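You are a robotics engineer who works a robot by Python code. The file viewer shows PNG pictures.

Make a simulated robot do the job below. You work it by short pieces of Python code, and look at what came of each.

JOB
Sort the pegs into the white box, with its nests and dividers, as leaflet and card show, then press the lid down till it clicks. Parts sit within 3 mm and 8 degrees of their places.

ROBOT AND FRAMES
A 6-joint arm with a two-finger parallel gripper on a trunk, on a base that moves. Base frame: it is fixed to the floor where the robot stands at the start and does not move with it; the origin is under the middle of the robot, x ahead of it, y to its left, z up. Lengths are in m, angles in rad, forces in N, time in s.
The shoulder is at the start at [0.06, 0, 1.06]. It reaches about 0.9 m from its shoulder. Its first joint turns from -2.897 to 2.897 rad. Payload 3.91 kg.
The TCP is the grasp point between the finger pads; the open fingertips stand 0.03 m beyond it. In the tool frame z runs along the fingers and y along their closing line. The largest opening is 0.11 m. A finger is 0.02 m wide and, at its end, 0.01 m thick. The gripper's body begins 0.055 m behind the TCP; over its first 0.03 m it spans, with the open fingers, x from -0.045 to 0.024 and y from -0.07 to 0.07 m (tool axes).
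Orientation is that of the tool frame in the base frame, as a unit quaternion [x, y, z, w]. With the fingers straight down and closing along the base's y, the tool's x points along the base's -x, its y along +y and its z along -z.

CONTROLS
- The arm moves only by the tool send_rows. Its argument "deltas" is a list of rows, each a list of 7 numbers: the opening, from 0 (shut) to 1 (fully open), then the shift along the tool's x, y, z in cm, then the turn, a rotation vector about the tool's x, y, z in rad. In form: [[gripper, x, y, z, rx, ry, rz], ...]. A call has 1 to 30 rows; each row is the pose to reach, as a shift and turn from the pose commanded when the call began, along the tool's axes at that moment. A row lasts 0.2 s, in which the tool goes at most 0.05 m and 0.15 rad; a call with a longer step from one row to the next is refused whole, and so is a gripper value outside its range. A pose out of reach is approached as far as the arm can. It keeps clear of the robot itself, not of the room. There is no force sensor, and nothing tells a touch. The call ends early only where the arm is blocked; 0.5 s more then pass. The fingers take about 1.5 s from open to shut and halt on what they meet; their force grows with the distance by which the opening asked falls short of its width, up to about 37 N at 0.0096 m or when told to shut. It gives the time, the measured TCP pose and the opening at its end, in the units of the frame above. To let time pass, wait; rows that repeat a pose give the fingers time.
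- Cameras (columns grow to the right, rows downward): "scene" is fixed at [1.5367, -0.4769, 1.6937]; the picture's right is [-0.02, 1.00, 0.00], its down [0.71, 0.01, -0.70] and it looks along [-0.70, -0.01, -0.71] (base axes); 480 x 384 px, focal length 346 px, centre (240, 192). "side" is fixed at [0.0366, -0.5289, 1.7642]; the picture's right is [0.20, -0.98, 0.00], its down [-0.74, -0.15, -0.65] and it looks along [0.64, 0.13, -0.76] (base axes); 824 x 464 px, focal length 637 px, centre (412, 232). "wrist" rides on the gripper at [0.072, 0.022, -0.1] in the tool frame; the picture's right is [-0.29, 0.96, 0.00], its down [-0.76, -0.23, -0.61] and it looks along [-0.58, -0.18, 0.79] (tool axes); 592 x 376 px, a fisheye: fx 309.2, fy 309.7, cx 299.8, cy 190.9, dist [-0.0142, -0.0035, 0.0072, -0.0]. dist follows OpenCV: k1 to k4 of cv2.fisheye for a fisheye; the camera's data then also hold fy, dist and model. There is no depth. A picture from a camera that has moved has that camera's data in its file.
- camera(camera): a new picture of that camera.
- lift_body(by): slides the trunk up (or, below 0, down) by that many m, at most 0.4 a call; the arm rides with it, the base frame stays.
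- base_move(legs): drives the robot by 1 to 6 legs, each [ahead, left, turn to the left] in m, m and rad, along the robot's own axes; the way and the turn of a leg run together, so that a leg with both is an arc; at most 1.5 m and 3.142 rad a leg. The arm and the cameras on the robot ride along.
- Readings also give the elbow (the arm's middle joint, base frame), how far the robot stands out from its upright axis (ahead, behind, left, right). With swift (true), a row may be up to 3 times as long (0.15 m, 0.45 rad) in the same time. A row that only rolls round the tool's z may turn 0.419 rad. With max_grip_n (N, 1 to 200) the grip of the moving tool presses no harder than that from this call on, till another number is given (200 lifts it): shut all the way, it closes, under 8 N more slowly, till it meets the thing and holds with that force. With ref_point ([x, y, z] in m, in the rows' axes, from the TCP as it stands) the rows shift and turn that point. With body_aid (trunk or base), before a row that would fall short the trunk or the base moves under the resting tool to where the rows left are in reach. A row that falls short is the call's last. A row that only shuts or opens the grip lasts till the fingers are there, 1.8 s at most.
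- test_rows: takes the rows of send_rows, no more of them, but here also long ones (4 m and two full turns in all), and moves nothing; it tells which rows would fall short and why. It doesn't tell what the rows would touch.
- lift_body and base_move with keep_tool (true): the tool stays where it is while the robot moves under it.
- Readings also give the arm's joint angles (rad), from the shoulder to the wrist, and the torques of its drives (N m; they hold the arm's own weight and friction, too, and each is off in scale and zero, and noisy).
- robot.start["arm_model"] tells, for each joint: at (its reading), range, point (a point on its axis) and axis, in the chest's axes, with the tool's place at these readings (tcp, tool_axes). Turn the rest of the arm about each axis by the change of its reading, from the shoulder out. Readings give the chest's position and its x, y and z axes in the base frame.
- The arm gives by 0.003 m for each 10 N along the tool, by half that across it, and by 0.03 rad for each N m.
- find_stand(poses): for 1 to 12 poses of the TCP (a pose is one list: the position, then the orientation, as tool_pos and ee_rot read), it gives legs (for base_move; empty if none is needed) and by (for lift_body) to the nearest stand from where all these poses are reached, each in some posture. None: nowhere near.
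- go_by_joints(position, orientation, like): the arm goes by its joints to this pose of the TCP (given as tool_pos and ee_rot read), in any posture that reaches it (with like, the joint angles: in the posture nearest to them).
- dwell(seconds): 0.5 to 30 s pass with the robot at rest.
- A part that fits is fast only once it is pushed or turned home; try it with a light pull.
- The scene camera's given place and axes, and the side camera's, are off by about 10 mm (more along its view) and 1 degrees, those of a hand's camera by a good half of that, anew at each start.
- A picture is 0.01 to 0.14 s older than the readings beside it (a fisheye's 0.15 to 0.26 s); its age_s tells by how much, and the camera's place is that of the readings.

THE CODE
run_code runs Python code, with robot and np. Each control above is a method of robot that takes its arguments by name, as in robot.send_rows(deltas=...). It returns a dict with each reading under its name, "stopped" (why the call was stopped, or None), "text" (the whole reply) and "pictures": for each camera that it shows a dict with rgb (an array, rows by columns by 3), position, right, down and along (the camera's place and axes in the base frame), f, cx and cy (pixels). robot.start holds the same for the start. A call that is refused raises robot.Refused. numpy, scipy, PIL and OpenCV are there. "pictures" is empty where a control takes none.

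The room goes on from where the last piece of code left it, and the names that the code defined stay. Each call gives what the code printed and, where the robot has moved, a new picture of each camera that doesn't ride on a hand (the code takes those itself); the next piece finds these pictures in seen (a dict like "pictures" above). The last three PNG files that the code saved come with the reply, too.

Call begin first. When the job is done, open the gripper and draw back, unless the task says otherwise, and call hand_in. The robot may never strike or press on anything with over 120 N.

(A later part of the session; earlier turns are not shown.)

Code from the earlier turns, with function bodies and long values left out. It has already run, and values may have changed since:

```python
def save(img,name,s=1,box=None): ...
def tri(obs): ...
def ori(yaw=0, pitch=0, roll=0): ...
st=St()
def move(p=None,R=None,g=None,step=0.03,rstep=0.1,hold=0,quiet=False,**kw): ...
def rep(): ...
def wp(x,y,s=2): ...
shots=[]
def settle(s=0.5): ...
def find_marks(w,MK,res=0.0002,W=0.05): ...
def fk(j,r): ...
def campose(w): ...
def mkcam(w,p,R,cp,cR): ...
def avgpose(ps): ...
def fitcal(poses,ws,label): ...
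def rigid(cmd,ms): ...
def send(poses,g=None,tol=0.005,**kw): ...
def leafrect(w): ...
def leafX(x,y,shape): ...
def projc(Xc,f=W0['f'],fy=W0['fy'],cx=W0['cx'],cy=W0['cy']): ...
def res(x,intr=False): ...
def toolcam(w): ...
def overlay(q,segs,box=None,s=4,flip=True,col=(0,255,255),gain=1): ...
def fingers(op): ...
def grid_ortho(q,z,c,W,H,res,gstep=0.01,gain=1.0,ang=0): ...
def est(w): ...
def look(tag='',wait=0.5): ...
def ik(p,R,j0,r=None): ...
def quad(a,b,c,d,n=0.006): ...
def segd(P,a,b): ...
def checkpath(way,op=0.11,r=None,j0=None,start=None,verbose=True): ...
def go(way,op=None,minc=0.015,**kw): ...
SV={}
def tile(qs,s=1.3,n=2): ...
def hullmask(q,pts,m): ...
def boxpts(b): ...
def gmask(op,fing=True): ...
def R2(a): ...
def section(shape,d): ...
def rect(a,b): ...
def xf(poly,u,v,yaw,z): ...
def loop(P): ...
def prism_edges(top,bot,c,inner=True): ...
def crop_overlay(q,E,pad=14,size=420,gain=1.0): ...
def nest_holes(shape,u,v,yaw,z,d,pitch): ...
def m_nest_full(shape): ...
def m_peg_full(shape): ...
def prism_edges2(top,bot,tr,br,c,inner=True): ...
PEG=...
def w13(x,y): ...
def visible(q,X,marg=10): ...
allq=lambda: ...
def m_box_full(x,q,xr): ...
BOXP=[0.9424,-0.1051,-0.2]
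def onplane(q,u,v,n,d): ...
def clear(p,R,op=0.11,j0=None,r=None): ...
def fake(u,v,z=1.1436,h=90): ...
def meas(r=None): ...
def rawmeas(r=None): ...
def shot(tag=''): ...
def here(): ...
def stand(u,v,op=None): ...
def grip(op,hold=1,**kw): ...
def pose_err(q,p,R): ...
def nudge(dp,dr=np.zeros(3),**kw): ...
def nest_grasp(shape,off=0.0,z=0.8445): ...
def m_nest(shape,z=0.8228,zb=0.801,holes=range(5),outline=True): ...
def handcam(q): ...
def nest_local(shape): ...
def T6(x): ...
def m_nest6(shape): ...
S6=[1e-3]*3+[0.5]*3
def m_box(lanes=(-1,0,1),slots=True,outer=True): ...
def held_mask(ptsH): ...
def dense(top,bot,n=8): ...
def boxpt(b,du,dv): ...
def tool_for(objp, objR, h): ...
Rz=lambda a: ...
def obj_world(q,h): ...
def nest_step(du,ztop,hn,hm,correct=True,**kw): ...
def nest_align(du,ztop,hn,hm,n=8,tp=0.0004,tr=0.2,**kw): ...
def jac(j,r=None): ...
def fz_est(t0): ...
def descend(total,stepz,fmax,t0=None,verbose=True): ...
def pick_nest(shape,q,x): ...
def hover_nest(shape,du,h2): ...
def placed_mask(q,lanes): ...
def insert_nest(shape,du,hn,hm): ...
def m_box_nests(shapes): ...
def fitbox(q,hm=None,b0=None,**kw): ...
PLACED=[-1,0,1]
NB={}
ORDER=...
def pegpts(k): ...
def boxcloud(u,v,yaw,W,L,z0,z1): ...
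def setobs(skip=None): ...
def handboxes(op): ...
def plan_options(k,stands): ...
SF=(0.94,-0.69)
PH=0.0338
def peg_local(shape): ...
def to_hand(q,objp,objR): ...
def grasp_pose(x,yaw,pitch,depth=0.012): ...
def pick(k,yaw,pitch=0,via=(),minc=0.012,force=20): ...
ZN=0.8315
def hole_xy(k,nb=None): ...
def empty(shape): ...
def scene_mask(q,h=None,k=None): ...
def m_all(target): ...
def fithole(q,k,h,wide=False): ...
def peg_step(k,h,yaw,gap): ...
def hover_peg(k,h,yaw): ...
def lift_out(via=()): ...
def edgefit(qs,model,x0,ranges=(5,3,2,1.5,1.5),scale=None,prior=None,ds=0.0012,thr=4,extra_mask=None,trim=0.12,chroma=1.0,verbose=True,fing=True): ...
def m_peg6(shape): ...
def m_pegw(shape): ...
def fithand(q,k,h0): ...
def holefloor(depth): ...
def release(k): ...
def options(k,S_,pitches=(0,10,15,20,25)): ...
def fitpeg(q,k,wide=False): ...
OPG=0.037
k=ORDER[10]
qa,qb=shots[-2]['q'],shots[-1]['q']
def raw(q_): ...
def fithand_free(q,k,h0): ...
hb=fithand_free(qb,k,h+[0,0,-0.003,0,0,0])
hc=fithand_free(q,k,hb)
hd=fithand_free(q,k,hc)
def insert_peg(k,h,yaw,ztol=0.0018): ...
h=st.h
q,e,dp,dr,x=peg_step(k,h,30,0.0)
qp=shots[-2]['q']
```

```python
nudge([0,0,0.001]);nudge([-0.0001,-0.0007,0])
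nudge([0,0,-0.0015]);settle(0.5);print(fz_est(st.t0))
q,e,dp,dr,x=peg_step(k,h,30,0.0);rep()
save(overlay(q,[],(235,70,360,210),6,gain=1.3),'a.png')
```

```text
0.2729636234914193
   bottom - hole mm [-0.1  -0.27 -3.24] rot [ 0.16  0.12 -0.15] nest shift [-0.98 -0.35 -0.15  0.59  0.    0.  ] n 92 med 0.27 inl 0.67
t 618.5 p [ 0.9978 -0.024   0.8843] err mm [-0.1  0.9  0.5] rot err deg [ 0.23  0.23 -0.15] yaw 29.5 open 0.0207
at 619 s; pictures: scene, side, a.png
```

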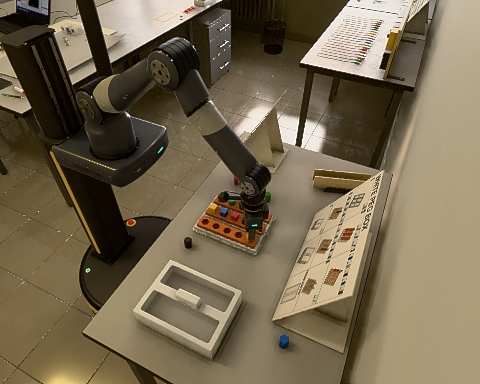

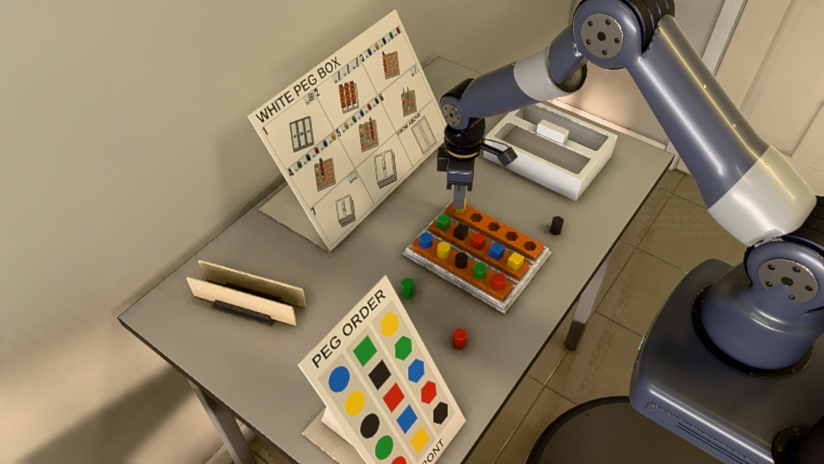

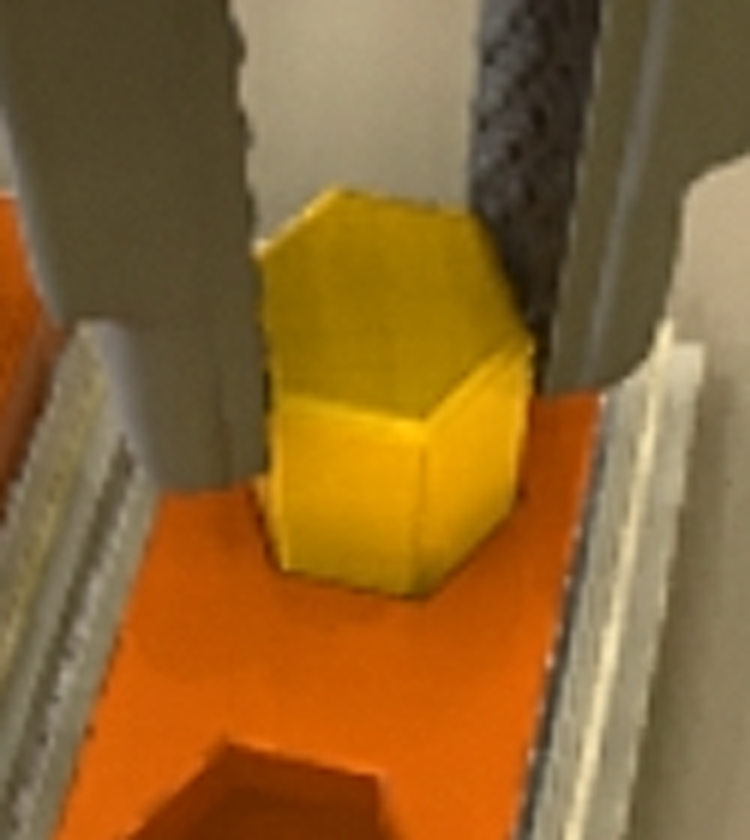

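```python
def finish_peg(k,h,yaw,ztol=0.002):
    f,d=descend(0.02,0.0015,6,st.t0,verbose=False)
    q,e,dp,dr,x=peg_step(k,h,yaw,-0.014);print('   force %.1f'%f)
    assert f>6 and abs(e[2]+0.014)<ztol,'not at the floor'
    release(k)
    q=look();go([(np.array([st.p[0],st.p[1],0.96]),st.R)],g=OPG/0.11)
    return q
def insert_peg(k,h,yaw):
    q,h,e,x=hover_peg(k,h,yaw);st.h=h
    st.t0=t0=st.r['joint torques'];left=0.009
    while left>1e-6:
        f,d=descend(left,0.0015,3.5,t0,verbose=False);left-=d
        if f>3.5:
            settle(0.5);f=fz_est(t0);print('   touch after %.4f, force at rest %.1f'%(0.009-left,f))
            if f>2.5:
                q,e,dp,dr,x=peg_step(k,h,yaw,0.0);c=st.p.copy();g=-e[:2]
                for o in [g,g+[0,-0.0006],g+[-0.0006,0],g+[0,0.0006],g+[0.0006,0]]:
                    move(st.p+[0,0,0.001],quiet=True);move(c+[*o,0.001],quiet=True);move(c+[*o,-0.0003],quiet=True);settle(0.5);f=fz_est(t0);print('   eased by',np.round(np.array(o)*1000,2),'force %.1f'%f)
                    if f<2: break
                else: raise RuntimeError('early contact')
    return finish_peg(k,h,yaw)
q=finish_peg(k,h,30,0.0025)
k=ORDER[11]
h,im=pick(k,19,force=35);save(im,'a.png')
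lift_out()
q=insert_peg(k,h,30);save(q['rgb'][::-1,::-1],'b.png',2)
```

```text
bottom - hole mm [  0.32   0.26 -13.61] rot [ 0.14  0.2  -0.29] nest shift [-0.53 -0.09 -0.06  0.23  0.    0.  ] n 91 med 0.18 inl 0.73
   force 9.0
clearance 0.148 ('leaflet', 'tips') min|j5| 0.88 min j3 1.23 ik err 0.0000 end j [ 0.1   0.95  0.    1.23 -0.01  0.97 -0.62]
t 626.4 p [ 0.9988 -0.0238  0.9597] err mm [ 0.9  1.1 -0.3] rot err deg [ 0.22  0.13 -0.22] yaw 29.4 open 0.0365
clearance 0.092 ('card', 'body') min|j5| 0.76 min j3 1.24 ik err 0.0000 end j [-0.29  1.14  0.    1.24  0.    0.76 -0.05]
peg [ 0.7919 -0.0518 82.1647 -0.0001] n 132 med 0.19 inl 0.95
peg [ 0.7919 -0.0517 81.8581 -0.0001] n 135 med 0.23 inl 0.93
peg [ 0.7923 -0.0524 79.6899 -0.0002] n 125 med 0.20 inl 0.92
before closing, peg in hand [-0.0004 -0.0007 -0.0177 -0.1226  0.1625 -2.3808]
opening 0.0209
fit [-0.0003  0.0008 -0.0177 -0.0656 -0.008  -0.0008] n 67 med 0.20 inl 0.96
clearance 0.092 ('card', 'body') min|j5| 0.81 min j3 1.27 ik err 0.0000 end j [-0.28  0.92  0.    1.27 -0.    0.94 -0.1 ]
t 636.6 p [ 0.7931 -0.0523  0.9608] err mm [0.5 0.1 0.8] rot err deg [ 0.   -0.12  0.1 ] yaw 22.0 open 0.0209
clearance 0.109 ('card', 'body') min|j5| 0.77 min j3 1.30 ik err 0.0000 end j [ 0.12  0.97  0.    1.4   0.    0.77 -0.64]
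t 639.5 p [ 0.999  -0.0639  0.9072] err mm [-1.   1.9  0.2] rot err deg [-0.04 -0.01  0.02] yaw 29.8 open 0.0209
fit [-0.0002  0.0006 -0.0177 -0.0915 -0.0066 -0.0105] n 69 med 0.19 inl 0.94
   bottom - hole mm [ 0.49  1.33 23.99] rot [-0.01 -0.02  0.12] nest shift [-1.44  0.37 -0.1   0.3   0.    0.  ] n 125 med 0.23 inl 0.84
   bottom - hole mm [-0.05  0.24  2.21] rot [-0.06 -0.02  0.21] nest shift [-1.59  0.83 -0.15  0.53  0.    0.  ] n 98 med 0.23 inl 0.86
   touch after 0.0060, force at rest 5.4
   bottom - hole mm [ 0.46  0.59 -2.18] rot [0.   0.02 0.15] nest shift [-1.6   0.31 -0.1   0.29  0.    0.  ] n 98 med 0.29 inl 0.79
   eased by [-0.46 -0.59] force 5.2
   eased by [-0.46 -1.19] force 6.7
   eased by [-1.06 -0.59] force 1.7
   touch after 0.0075, force at rest 3.6
   bottom - hole mm [-2.89  0.1  -5.24] rot [ 0.06 -0.11  0.18] nest shift [ 0.38  0.16 -0.17  0.14  0.    0.  ] n 57 med 0.21 inl 0.93
   eased by [ 2.89 -0.1 ] force 5.4
   eased by [ 2.89 -0.7 ] force 4.9
   eased by [ 2.29 -0.1 ] force 6.3
   eased by [2.89 0.5 ] force 1.6
   touch after 0.0090, force at rest 2.6
   bottom - hole mm [ 0.27  0.34 -7.02] rot [-0.01  0.23  0.04] nest shift [-0.86  0.59 -0.06  0.73  0.    0.  ] n 97 med 0.28 inl 0.80
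   eased by [-0.27 -0.34] force 3.0
   eased by [-0.27 -0.94] force 4.1
   eased by [-0.87 -0.34] force 2.7
   eased by [-0.27  0.26] force 1.9
   bottom - hole mm [  0.34   0.42 -13.95] rot [-0.1   0.15  0.1 ] nest shift [-0.61 -0.23 -0.08  0.54  0.    0.  ] n 98 med 0.22 inl 0.69
   force 10.5
clearance 0.142 ('hex black', 'tips') min|j5| 0.77 min j3 1.41 ik err 0.0000 end j [ 0.12  0.86  0.    1.41  0.    0.87 -0.64]
t 674.3 p [ 1.0018 -0.0661  0.96  ] err mm [ 0.6  0.7 -0. ] rot err deg [-0.08  0.2   0.05] yaw 29.8 open 0.037
at 674 s; pictures: scene, side, a.png, b.png
```

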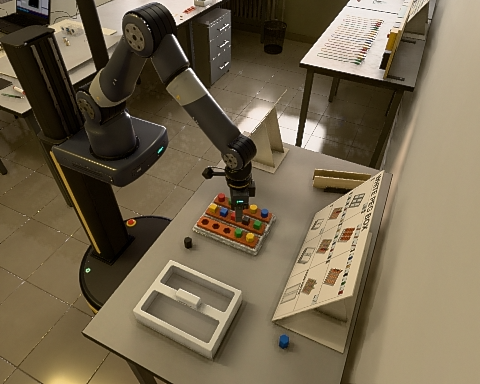

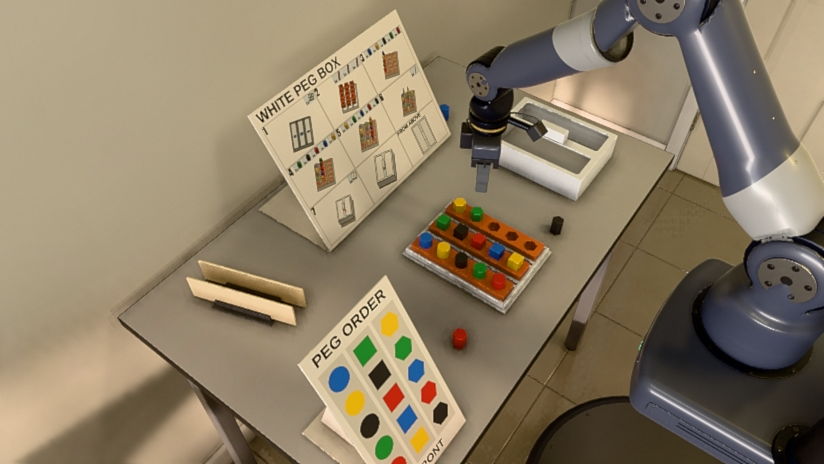

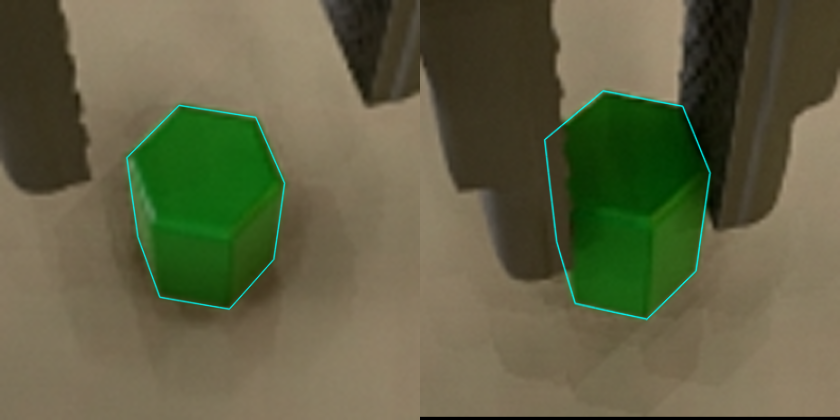

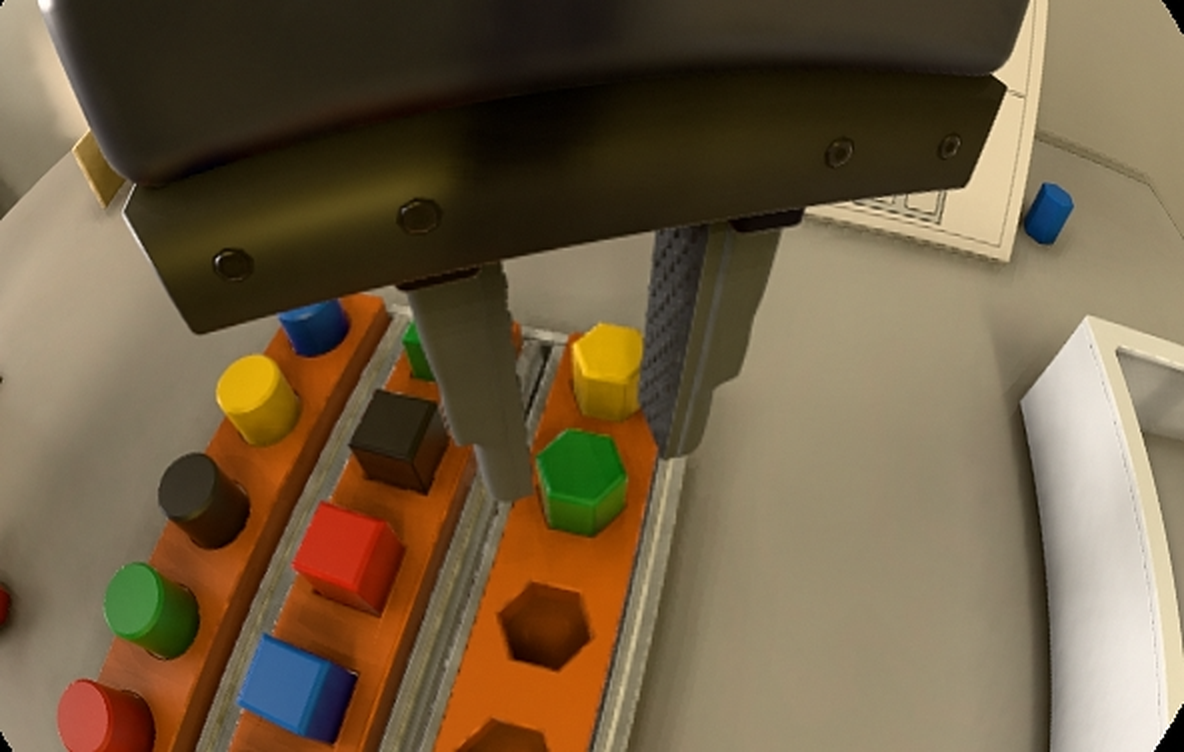

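```python
def insert_peg(k,h,yaw):
    q,h,e,x=hover_peg(k,h,yaw);st.h=h;z0=q['ep'][2]-e[2]   # tool height with the peg's bottom at the nest's top
    st.t0=t0=st.r['joint torques'];left=0.009
    while left>1e-6:
        f,d=descend(left,0.0015,3.5,t0,verbose=False);left-=d
        if f>3.5:
            settle(0.5);f=fz_est(t0);dep=z0-meas()[0][2];print('   touch at depth %.1f mm, force at rest %.1f'%(dep*1000,f))
            if f>2.5 and dep<0.003:
                q=look();save(overlay(q,[],(235,70,360,210),6,gain=1.3),'c.png');raise RuntimeError('resting on the mouth')
    return finish_peg(k,h,yaw)
qs=[]
for p,R in [([0.96,-0.15,0.98],ori(0)),([0.96,-0.11,0.95],ori(90))]:
    go([(p,R)],g=1.0);qs.append(look('box'))
def m_rim(x,q,xr):
    u,v,yaw=x[:3];E=[]
    top=xf(rect(0.1631,0.2191),u,v,yaw,0.8194+x[3]);E+=loop(top)
    for kk in(-1,1): E+=loop(xf(rect(0.0048,0.2049)+[0.028*kk,0],u,v,yaw,0.8194+x[3]))[1::2]
    return E
for q in qs:
    b=edgefit([q],m_rim,BOXP+[0],scale=[1e-3,1e-3,0.5,1e-3],ranges=(3,2,1.5,1.5),ds=0.002,extra_mask=lambda q:placed_mask(q,PLACED)|scene_mask(q),prior=[0.01,0.01,2,0.0003])
    print(fithole(q,ORDER[12],None,True))
save(np.vstack([overlay(q,list(m_rim(BOXP+[0],q,None))+list(m_all('hex')(np.zeros(6),q,None)),(100,0,500,240),3.5) for q in qs]),'a.png')
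```

```text
clearance 0.145 ('hex black', 'tips') min|j5| 0.75 min j3 1.48 ik err 0.0000 end j [ 0.05  0.66  0.    1.73  0.    0.75 -0.05]
t 676.1 p [ 0.9598 -0.1488  0.9799] err mm [-0.2  1.2 -0.1] rot err deg [ 0.18 -0.16  0.3 ] yaw 0.3 open 0.1099
clearance 0.132 ('hex black', 'tips') min|j5| 0.75 min j3 1.59 ik err 0.0000 end j [ 0.04  0.8   0.    1.59  0.    0.75 -1.62]
t 680.1 p [ 0.9601 -0.1078  0.9501] err mm [0.1 2.2 0.1] rot err deg [ 0.16  0.33 -0.02] yaw 90.0 open 0.1099
fit [ 0.943  -0.1039 -0.4531 -0.0002] n 184 med 0.47 inl 0.68
(array([ 0.9992, -0.1049]), np.float64(-0.5633520204586137), np.float64(0.831724575163139), array([-0.    ,  0.0004, -0.3424,  0.0002,  0.    ,  0.    ]))
fit [ 0.9422 -0.1048 -0.2207  0.0007] n 99 med 0.19 inl 0.91
(array([ 0.9988, -0.1048]), np.float64(-0.04227024128365081), np.float64(0.83266971890176), array([-0.0004,  0.0005,  0.1787,  0.0012,  0.    ,  0.    ]))
at 681 s; pictures: scene, side, a.png
```

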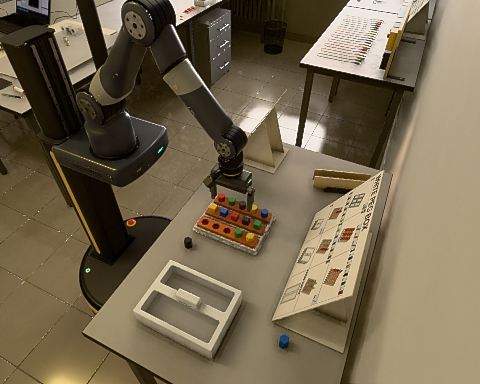

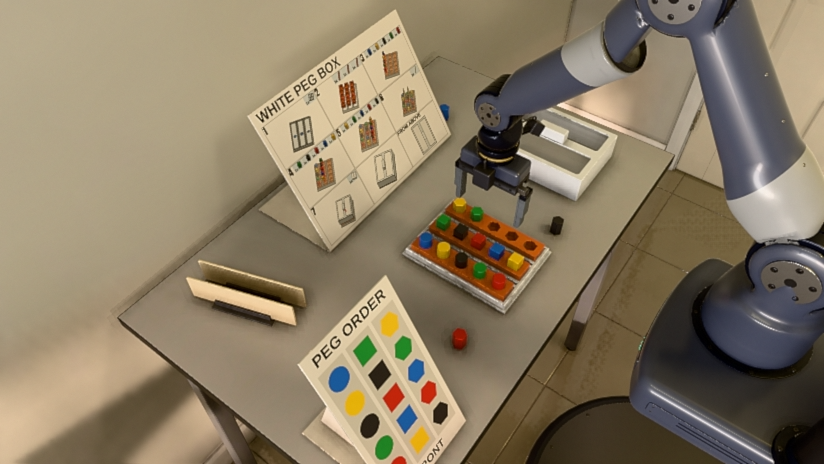

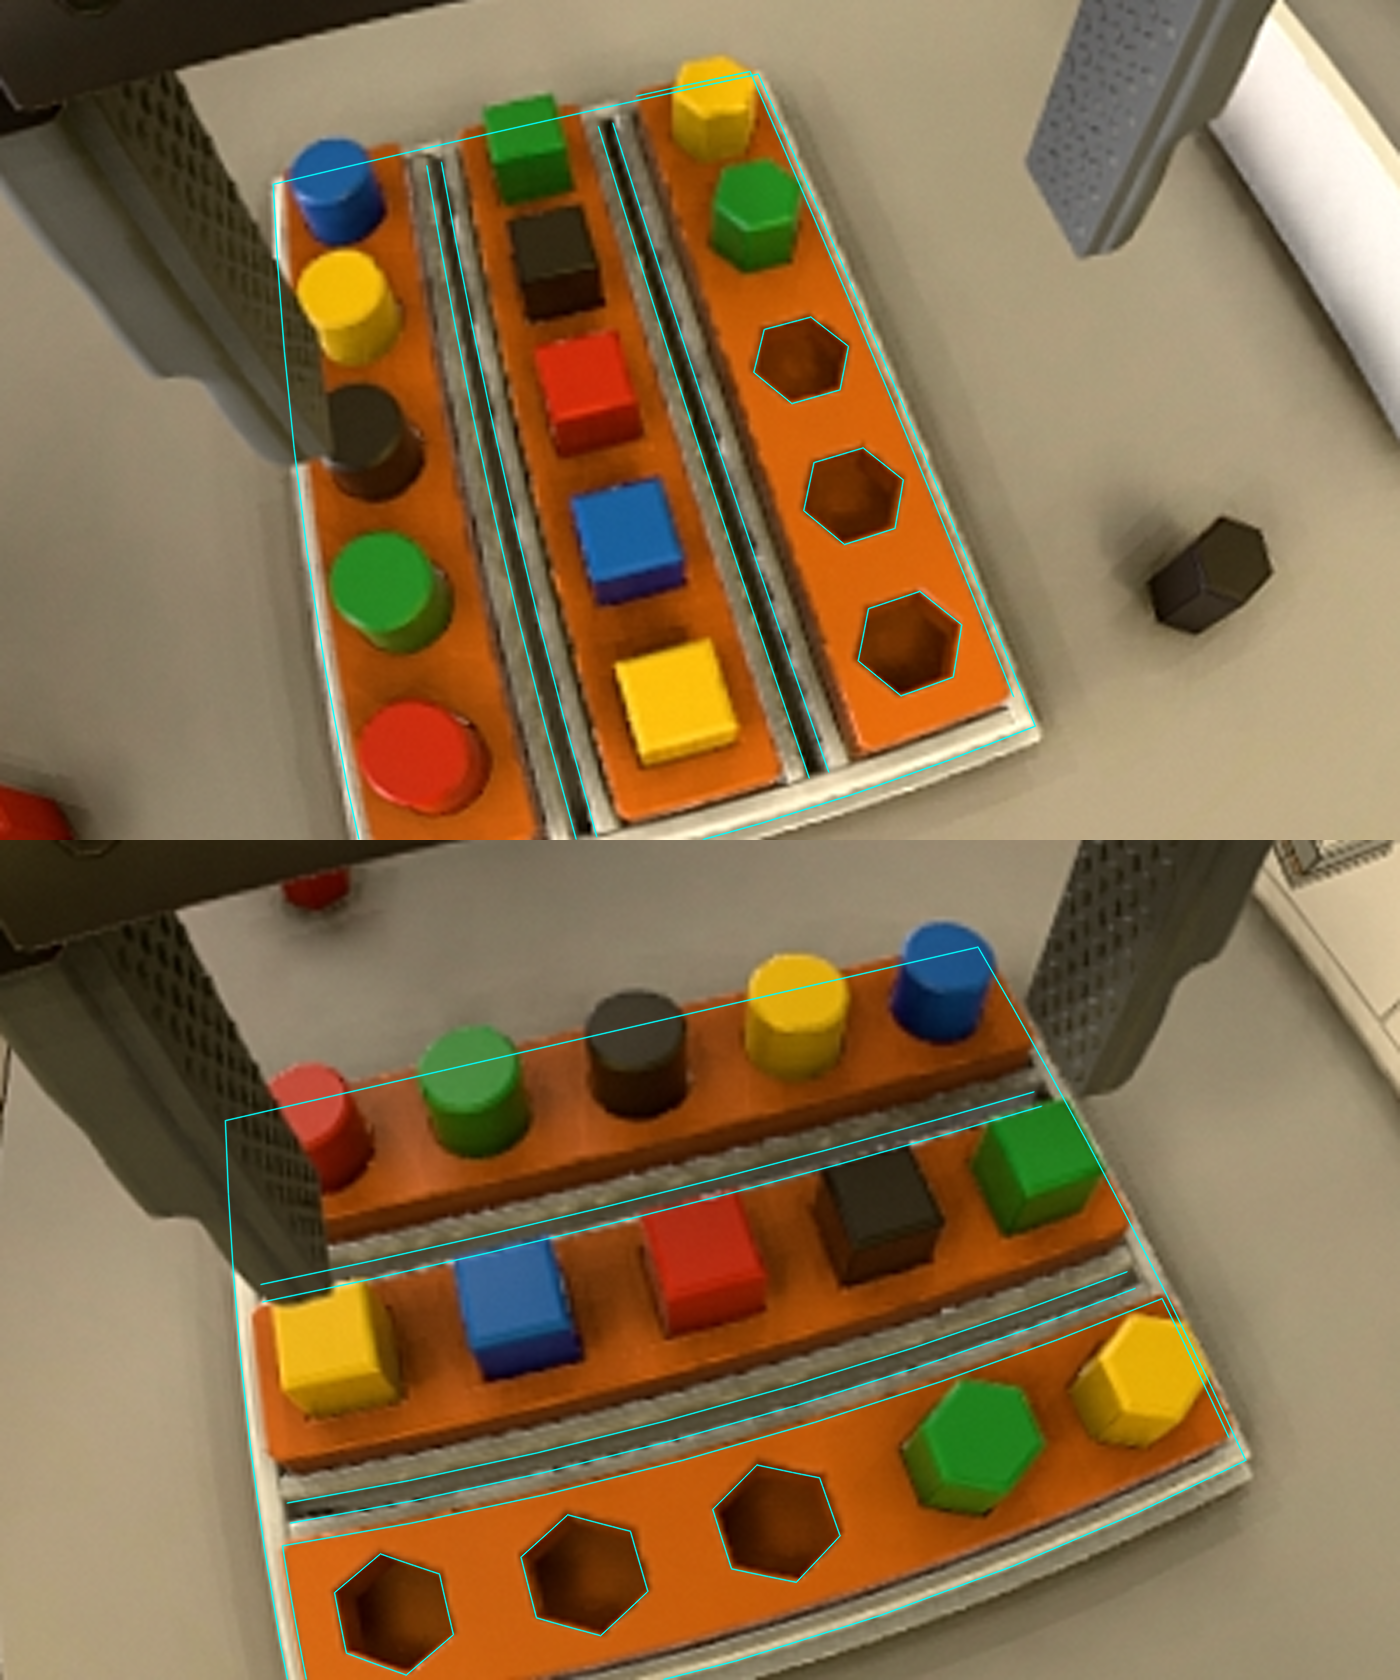

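```python
NB['hex'][:2]=[0.9988,-0.1049]
go([([0.96,-0.20,0.99],ori(30))],g=0.034/0.11)
SR2=(1.13,-0.52);stand(*SR2)
k=ORDER[12];setobs(k)
go([([1.20,0.0,1.0],ori(48,10)),([1.29,0.10,0.97],ori(48,22))])
q=look()
LEAF=[[0.780,0.120,0.80],[1.203,0.120,0.80],[1.203,0.269,1.07],[0.781,0.269,1.07]]
x=fitpeg(q,k,True);PEG[k]=list(x[:3])
save(overlay(q,[LEAF]+list(m_pegw('hex')(x,q,x)),None,2.5),'a.png')
print('leaflet corner',tri([(SV['r4'],*w13(1075-770,850-489)),(SV['r3'],*w13(112,783-489))]))
OPG=0.034
options(k,SR2,(15,20,25,30))
```

```text
clearance 0.138 ('hex black', 'tips') min|j5| 0.70 min j3 1.65 ik err 0.0000 end j [ 0.06  0.55  0.    1.89  0.    0.7  -0.58]
t 683.3 p [ 0.9601 -0.199   0.9898] err mm [ 0.1  1.  -0.2] rot err deg [ 0.03 -0.03  0.08] yaw 30.1 open 0.0342
base T [ 1.1299 -0.5206  1.1445] heading T 89.95718212413429 stopped None
clearance 0.086 ('lid', 'tips') min|j5| 0.71 min j3 1.16 ik err 0.0000 end j [ 0.4   0.99  0.    1.16  0.46  0.92 -1.51]
t 688.0 p [1.2888 0.1006 0.9703] err mm [-1.2  0.6  0.3] rot err deg [ 0.15 -0.06  0.06] yaw 48.1 open 0.0342
peg [ 1.2416  0.1793 47.8902 -0.    ] n 136 med 0.17 inl 1.00
leaflet corner (array([1.1984, 0.1266, 0.8075]), [0.0006, 0.0006])
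('hex', 'blue') (1.13, -0.52) yaw 48 pitch 15 0.012 ('leaflet', 'motor') [ 0.26  1.35  0.    0.77  0.29  0.92 -1.26] 0.0
('hex', 'blue') (1.13, -0.52) yaw 48 pitch 20 0.014 ('leaflet', 'tips') [ 0.28  1.34  0.    0.82  0.41  0.87 -1.37] 0.0
('hex', 'blue') (1.13, -0.52) yaw 48 pitch 25 0.014 ('leaflet', 'tips') [ 0.31  1.34  0.    0.85  0.54  0.84 -1.49] 0.0
('hex', 'blue') (1.13, -0.52) yaw 48 pitch 30 0.013 ('lid', 'cam') [ 0.34  1.34  0.    0.89  0.68  0.82 -1.62] 0.0
('hex', 'blue') (1.13, -0.52) yaw 108 pitch 15 0.006 ('leaflet', 'motor') [ 0.25  1.58  0.    0.27  0.22  1.44 -2.18] 0.0
('hex', 'blue') (1.13, -0.52) yaw 108 pitch 20 0.014 ('leaflet', 'motor') [ 0.27  1.67  0.    0.09  0.29  1.58 -2.18] 0.0
('hex', 'blue') (1.13, -0.52) yaw 108 pitch 25 0.022 ('leaflet', 'motor') [ 0.3   1.8   0.   -0.17  0.36  1.75 -2.16] 0.0045
('hex', 'blue') (1.13, -0.52) yaw 108 pitch 30 0.026 ('leaflet', 'tips') [ 0.32  1.81  0.   -0.17  0.43  1.78 -2.16] 0.0141
at 688 s; pictures: scene, side, a.png
```

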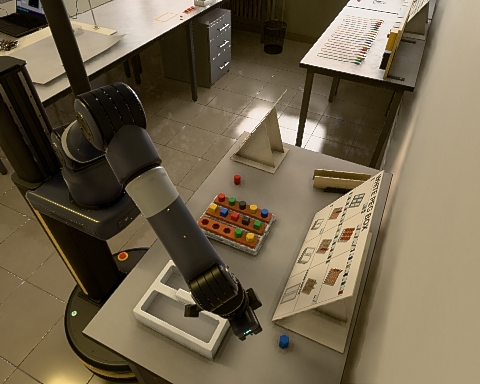

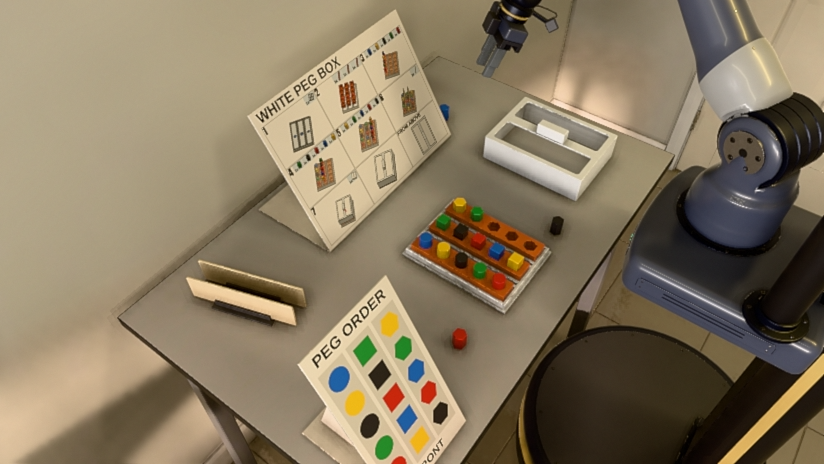

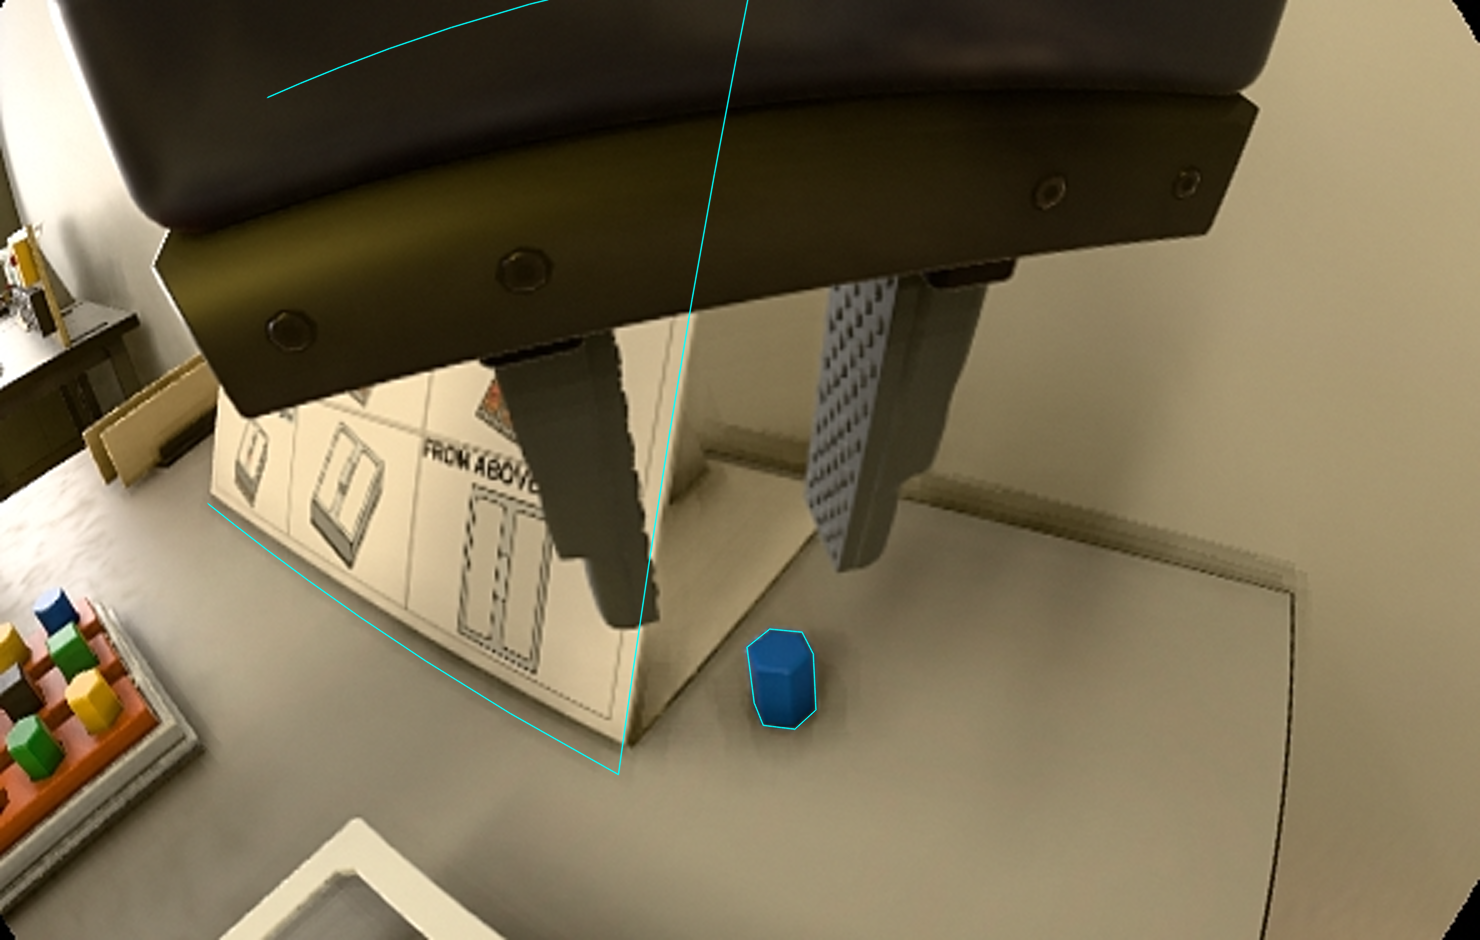

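```python
def hover_peg(k,h,yaw,bias=np.array([-0.0002,-0.00025])):
    p,R=tool_for([*hole_xy(k),ZN+0.024+PH],Rz(NB[k[0]][2]+yaw),h)
    go([(np.array([p[0],p[1],0.95]),R),(p,R)])
    q=look();h2=fithand(q,k,h)
    assert np.abs(h2[:3]-h[:3]).max()<0.001,'peg slipped'
    h=(h+h2)/2
    q,e,dp,dr,x=peg_step(k,h,yaw,0.003);nudge((dp+[*bias,0])*[0.8,0.8,1],dr*0.7,step=0.008)
    for i in range(8):
        q,e,dp,dr,x=peg_step(k,h,yaw,0.003)
        if np.linalg.norm(e[:2]-bias)<0.00045 and abs(e[2]-0.003)<0.001 and np.degrees(np.abs(dr)).max()<0.6: break
        assert np.abs(e[:2]).max()<0.003
        nudge(np.r_[bias-e[:2],0.003-e[2]]*0.5,dr*0.4,step=0.005)
    else: raise RuntimeError('no alignment')
    return q,h,e,x
h,im=pick(k,48,22,minc=0.012,force=35);save(im,'a.png')
lift_out([([1.27,0.08,0.98],ori(48,22)),([1.16,0.02,0.99],ori(30,22))])
stand(0.98,-0.76)
q=insert_peg(k,h,30);save(q['rgb'][::-1,::-1],'b.png',2)
```

```text
clearance 0.012 ('leaflet', 'tips') min|j5| 0.85 min j3 0.84 ik err 0.0000 end j [ 0.29  1.34  0.    0.84  0.47  0.85 -1.42]
peg [ 1.241   0.1783 47.4612 -0.0001] n 136 med 0.19 inl 0.95
peg [ 1.2417  0.1786 47.541   0.0001] n 136 med 0.19 inl 0.97
peg [ 1.2406  0.1788 48.8433  0.0004] n 135 med 0.18 inl 0.90
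before closing, peg in hand [  0.0001   0.0019  -0.0226 -21.8795   0.1373   1.2687]
opening 0.0207
fit [ -0.       0.0027  -0.0226 -21.9465  -0.0126   0.0451] n 92 med 0.33 inl 0.80
clearance 0.017 ('leaflet', 'tips') min|j5| 0.51 min j3 0.88 ik err 0.0000 end j [ 0.16  0.69  0.    1.69  0.51  0.51 -1.1 ]
t 700.0 p [1.1609 0.0202 0.9907] err mm [0.9 0.2 0.7] rot err deg [-0.16 -0.25  0.23] yaw 30.2 open 0.0207
base T [ 0.9802 -0.7598  1.1456] heading T 90.10325016195767 stopped None
clearance 0.112 ('hex black', 'tips') min|j5| 0.52 min j3 1.29 ik err 0.0000 end j [ 0.12  1.05  0.    1.29  0.45  0.54 -1.  ]
t 704.1 p [ 1.004  -0.1142  0.9096] err mm [-0.3  0.2  0.4] rot err deg [0.11 0.17 0.25] yaw 30.0 open 0.0207
fit [  0.0003   0.0029  -0.0226 -22.0308  -0.0219   0.0715] n 92 med 0.38 inl 0.86
   bottom - hole mm [-0.51  0.83 23.77] rot [-0.01  0.17  0.24] nest shift [-0.05 -0.75  0.03  0.47  0.    0.  ] n 105 med 0.24 inl 0.82
   bottom - hole mm [-0.47  0.42  2.11] rot [-0.1   0.04 -0.23] nest shift [-0.13 -1.07  0.12  0.15  0.    0.  ] n 79 med 0.25 inl 0.72
   bottom - hole mm [-0.39  0.55  2.03] rot [-0.1   0.04 -0.22] nest shift [-0.21 -1.2   0.11  0.27  0.    0.  ] n 79 med 0.28 inl 0.68
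   bottom - hole mm [ 0.54 -0.57  3.87] rot [ 0.02 -0.28  0.05] nest shift [-0.01 -0.35  0.12  0.51  0.    0.  ] n 79 med 0.33 inl 0.71
   bottom - hole mm [ 0.55 -0.61  3.87] rot [ 0.02 -0.29 -0.01] nest shift [-0.04 -0.3   0.17  0.5   0.    0.  ] n 79 med 0.30 inl 0.71
   bottom - hole mm [-0.64  0.02  3.36] rot [ 0.02 -0.3   0.09] nest shift [-0.01 -0.59  0.03  0.32  0.    0.  ] n 75 med 0.24 inl 0.76
   bottom - hole mm [-0.58  0.13  3.25] rot [ 0.02 -0.3   0.08] nest shift [-0.09 -0.68  0.04  0.42  0.    0.  ] n 81 med 0.34 inl 0.68
   bottom - hole mm [-0.05 -0.72  3.42] rot [ 0.2   0.34 -0.05] nest shift [ 0.39 -0.44  0.14  0.64  0.    0.  ] n 80 med 0.28 inl 0.75
   bottom - hole mm [-0.11 -0.77  3.48] rot [ 0.2   0.34 -0.05] nest shift [ 0.45 -0.4   0.14  0.58  0.    0.  ] n 76 med 0.27 inl 0.75
Traceback (most recent call last):
  File "code63", line 19, in <module>
    q=insert_peg(k,h,30);save(q['rgb'][::-1,::-1],'b.png',2)
  File "code61", line 3, in insert_peg
    q,h,e,x=hover_peg(k,h,yaw);st.h=h;z0=q['ep'][2]-e[2]   # tool height with the peg's bottom at the nest's top
            ~~~~~~~~~^^^^^^^^^
  File "code63", line 14, in hover_peg
    else: raise RuntimeError('no alignment')
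          ^^^^^^^^^^^^^^^^^^^^^^^^^^^^^^^^^^
RuntimeError: no alignment
at 714 s; pictures: scene, side, a.png
```

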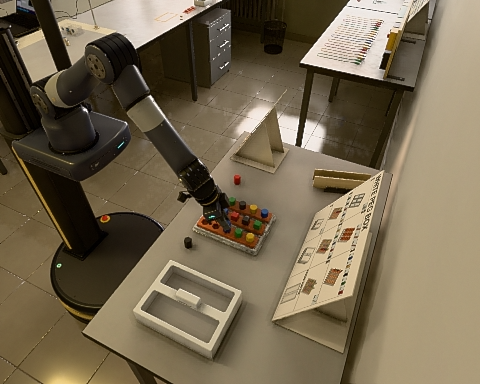

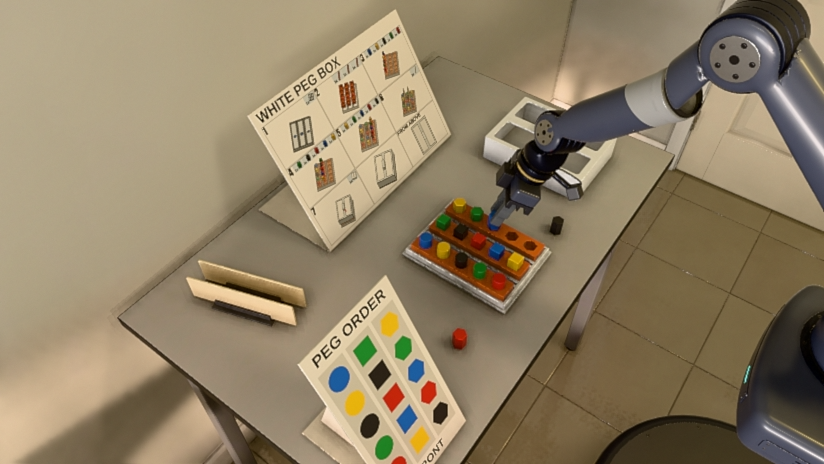

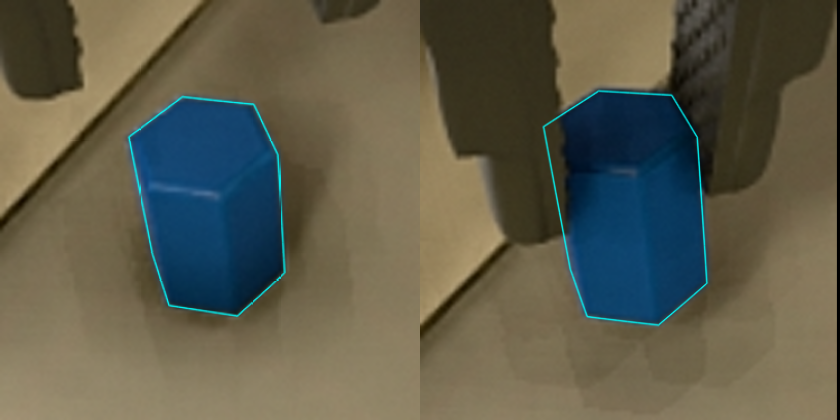

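```python
h=np.array([0.0,0.0028,-0.0226,-22.0,0,0])
st.t0=t0=st.r['joint torques']
nudge([0,0.0001,-0.0015]);q,e,dp,dr,x=peg_step(k,h,30,0.0)
f,d=descend(0.006,0.0015,3.5,t0)
q,e,dp,dr,x=peg_step(k,h,30,0.0);print(fz_est(t0))
save(np.hstack([overlay(q_,[],(235,70,360,210),6,gain=1.5) for q_ in (shots[-2]['q'],q)]),'a.png')
```

```text
bottom - hole mm [0.51 0.14 1.02] rot [-0.38  0.18  0.16] nest shift [-0.98 -0.21 -0.04  0.33  0.    0.  ] n 68 med 0.32 inl 0.68
   z 0.8852 lag 0.4 mm  F 0.2 [0.7, -31.0, -0.88, -7.96, 0.37, -0.1, 0.0]
   z 0.8835 lag 0.2 mm  F 1.8 [0.84, -30.1, -0.9, -7.54, 0.39, -0.22, 0.02]
   z 0.8840 lag 2.2 mm  F 8.8 [0.36, -26.28, -0.95, -5.03, 0.2, 0.34, 0.01]
   bottom - hole mm [-0.28  0.82 -3.84] rot [ 0.01  0.07 -0.07] nest shift [-0.57 -1.03  0.08  0.35  0.    0.  ] n 71 med 0.27 inl 0.75
0.9227693192103422
at 717 s; pictures: scene, side, a.png
```

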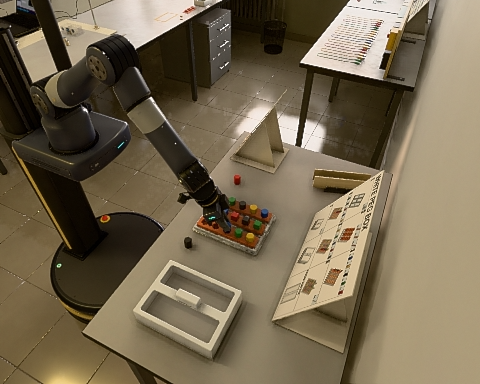

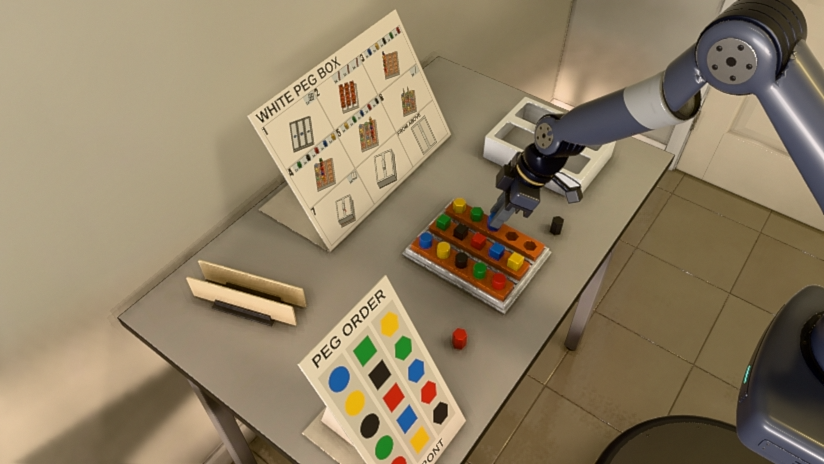

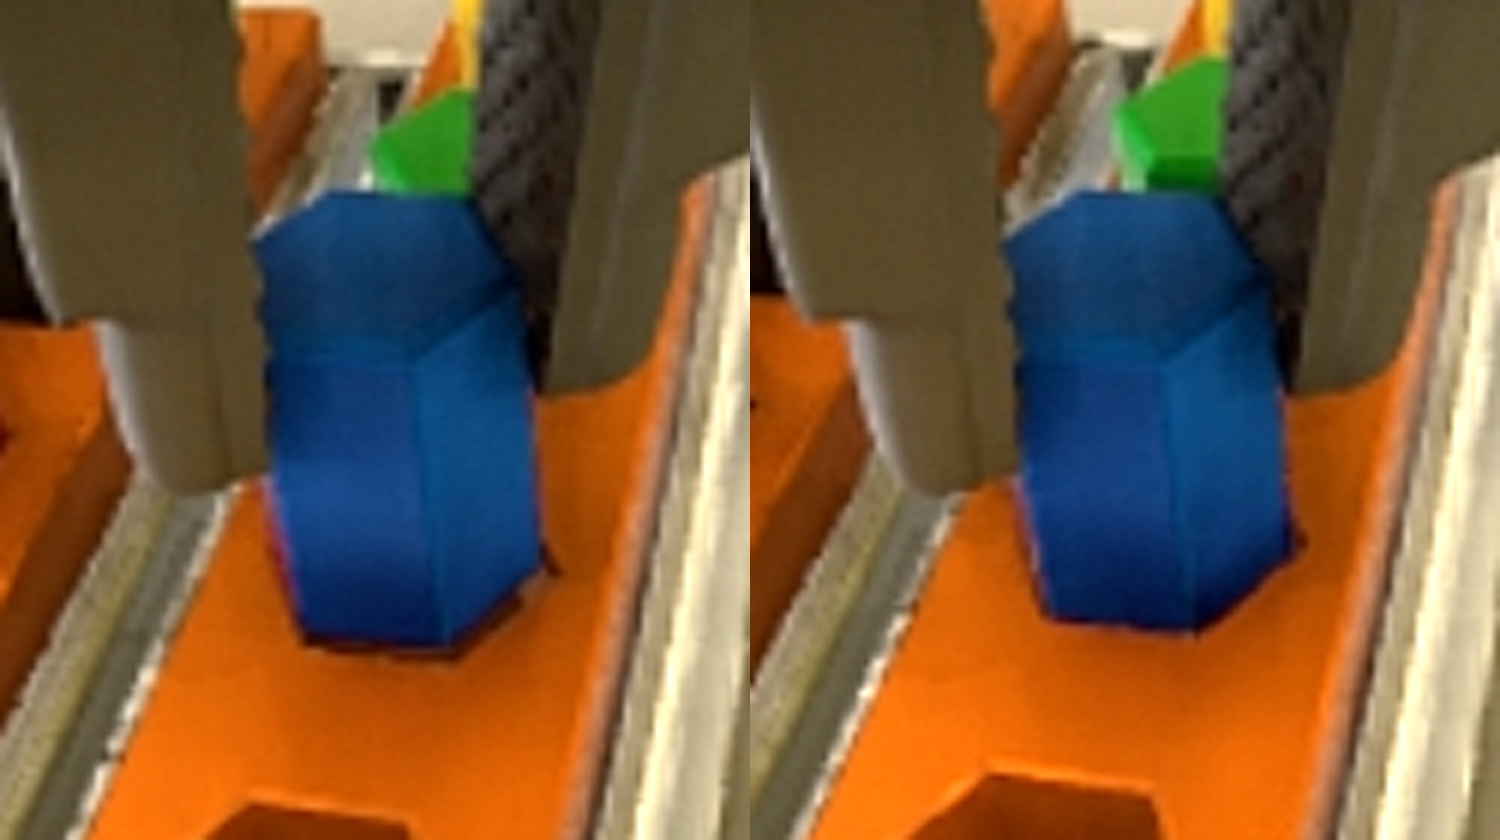

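```python
OPG=0.037
q=finish_peg(k,h,30,0.0025)
def hover_peg(k,h,yaw,bias=np.array([-0.0002,-0.00025])):
    p,R=tool_for([*hole_xy(k),ZN+0.024+PH],Rz(NB[k[0]][2]+yaw),h)
    go([(np.array([p[0],p[1],0.95]),R),(p,R)])
    q=look();h2=fithand(q,k,h)
    assert np.abs(h2[:3]-h[:3]).max()<0.001,'peg slipped'
    h=(h+h2)/2
    q,e,dp,dr,x=peg_step(k,h,yaw,0.003);nudge((dp+[*bias,0])*[0.8,0.8,1],dr*0.7,step=0.008)
    for i in range(8):
        q,e,dp,dr,x=peg_step(k,h,yaw,0.003)
        if np.linalg.norm(e[:2]-bias)<0.00045+0.00005*i and abs(e[2]-0.003)<0.0012 and np.degrees(np.abs(dr)).max()<0.6: break
        assert np.abs(e[:2]).max()<0.003
        nudge(np.r_[bias-e[:2],0.003-e[2]]*0.4,dr*0.3,step=0.005)
    else: raise RuntimeError('no alignment')
    return q,h,e,x
go([([0.98,-0.17,0.98],ori(26))]);stand(*SF)
k=ORDER[13]
h,im=pick(k,26,force=35);save(im,'a.png')
lift_out()
q=insert_peg(k,h,30);save(q['rgb'][::-1,::-1],'b.png',2)
```

```text
bottom - hole mm [ -0.26   0.91 -13.84] rot [ 0.09  0.17 -0.01] nest shift [ 0.24 -1.05 -0.02  0.08  0.    0.  ] n 82 med 0.16 inl 0.84
   force 6.8
clearance 0.112 ('hex black', 'tips') min|j5| 0.55 min j3 1.29 ik err 0.0000 end j [ 0.12  0.94  0.    1.3   0.39  0.62 -0.93]
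t 724.9 p [ 1.0057 -0.1173  0.9601] err mm [ 1.6 -1.9  0.1] rot err deg [ 0.15  0.13 -0.  ] yaw 29.7 open 0.037
clearance 0.132 ('hex black', 'tips') min|j5| 0.70 min j3 1.26 ik err 0.0000 end j [ 0.    0.9   0.    1.26  0.    0.99 -0.45]
t 726.1 p [ 0.9809 -0.1707  0.9804] err mm [ 0.9 -0.7  0.4] rot err deg [ 0.37 -0.27  0.04] yaw 26.0 open 0.037
base T [ 0.9406 -0.69    1.1456] heading T 90.10845170552466 stopped None
clearance 0.039 ('card', 'body') min|j5| 0.63 min j3 1.30 ik err 0.0000 end j [-0.39  1.07  0.    1.44  0.    0.63 -0.07]
peg [ 0.7587 -0.1865 23.7715 -0.0001] n 136 med 0.20 inl 0.90
peg [ 0.759  -0.1859 24.2836 -0.0002] n 136 med 0.18 inl 0.89
peg [ 0.7588 -0.1867 24.5512 -0.0002] n 132 med 0.23 inl 0.95
before closing, peg in hand [-0.0007 -0.0002 -0.0175  0.191   0.1048  0.6565]
opening 0.0207
fit [-0.0004 -0.0002 -0.0175  0.3466 -0.0055 -0.0027] n 69 med 0.25 inl 0.91
clearance 0.039 ('card', 'body') min|j5| 0.70 min j3 1.46 ik err 0.0000 end j [-0.38  0.83  0.    1.47  0.    0.84 -0.04]
t 737.6 p [ 0.7585 -0.1865  0.9593] err mm [-1.3 -0.2 -0.7] rot err deg [-0.09 -0.27  0.03] yaw 23.9 open 0.0207
clearance 0.063 ('card', 'body') min|j5| 0.76 min j3 1.42 ik err 0.0000 end j [ 0.12  0.96  0.    1.42 -0.    0.76 -0.64]
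t 741.1 p [ 0.9985 -0.1454  0.9064] err mm [-0.3 -1.  -0.5] rot err deg [-0.21  0.18  0.04] yaw 29.8 open 0.0207
fit [-0.0004 -0.0003 -0.0176  0.3913 -0.0041 -0.004 ] n 70 med 0.20 inl 1.00
   bottom - hole mm [-0.68  0.   24.23] rot [-0.09  0.12 -0.04] nest shift [ 0.1  -0.27  0.11  0.34  0.    0.  ] n 111 med 0.23 inl 0.78
   bottom - hole mm [-0.54  0.85  1.37] rot [-0.13  0.15 -0.01] nest shift [-0.21 -1.07  0.07  0.28  0.    0.  ] n 83 med 0.26 inl 0.69
   bottom - hole mm [0.1  0.37 1.92] rot [-0.12  0.13  0.02] nest shift [ 0.25 -0.86  0.03  0.34  0.    0.  ] n 77 med 0.25 inl 0.70
   bottom - hole mm [-0.29  0.11  2.33] rot [ 0.08 -0.39 -0.03] nest shift [ 0.09 -1.16  0.12  0.4   0.    0.  ] n 80 med 0.34 inl 0.75
   bottom - hole mm [  0.03  -0.6  -12.74] rot [ 0.08 -0.28 -0.01] nest shift [ 0.08 -0.72  0.08  0.18  0.    0.  ] n 71 med 0.27 inl 0.66
   force 6.9
clearance 0.084 ('hex black', 'tips') min|j5| 0.76 min j3 1.43 ik err 0.0000 end j [ 0.12  0.85  0.    1.43 -0.01  0.86 -0.63]
t 756.1 p [ 0.9989 -0.1451  0.9602] err mm [-0.3  0.2  0.2] rot err deg [0.29 0.06 0.09] yaw 29.9 open 0.0371
at 756 s; pictures: scene, side, a.png, b.png
```

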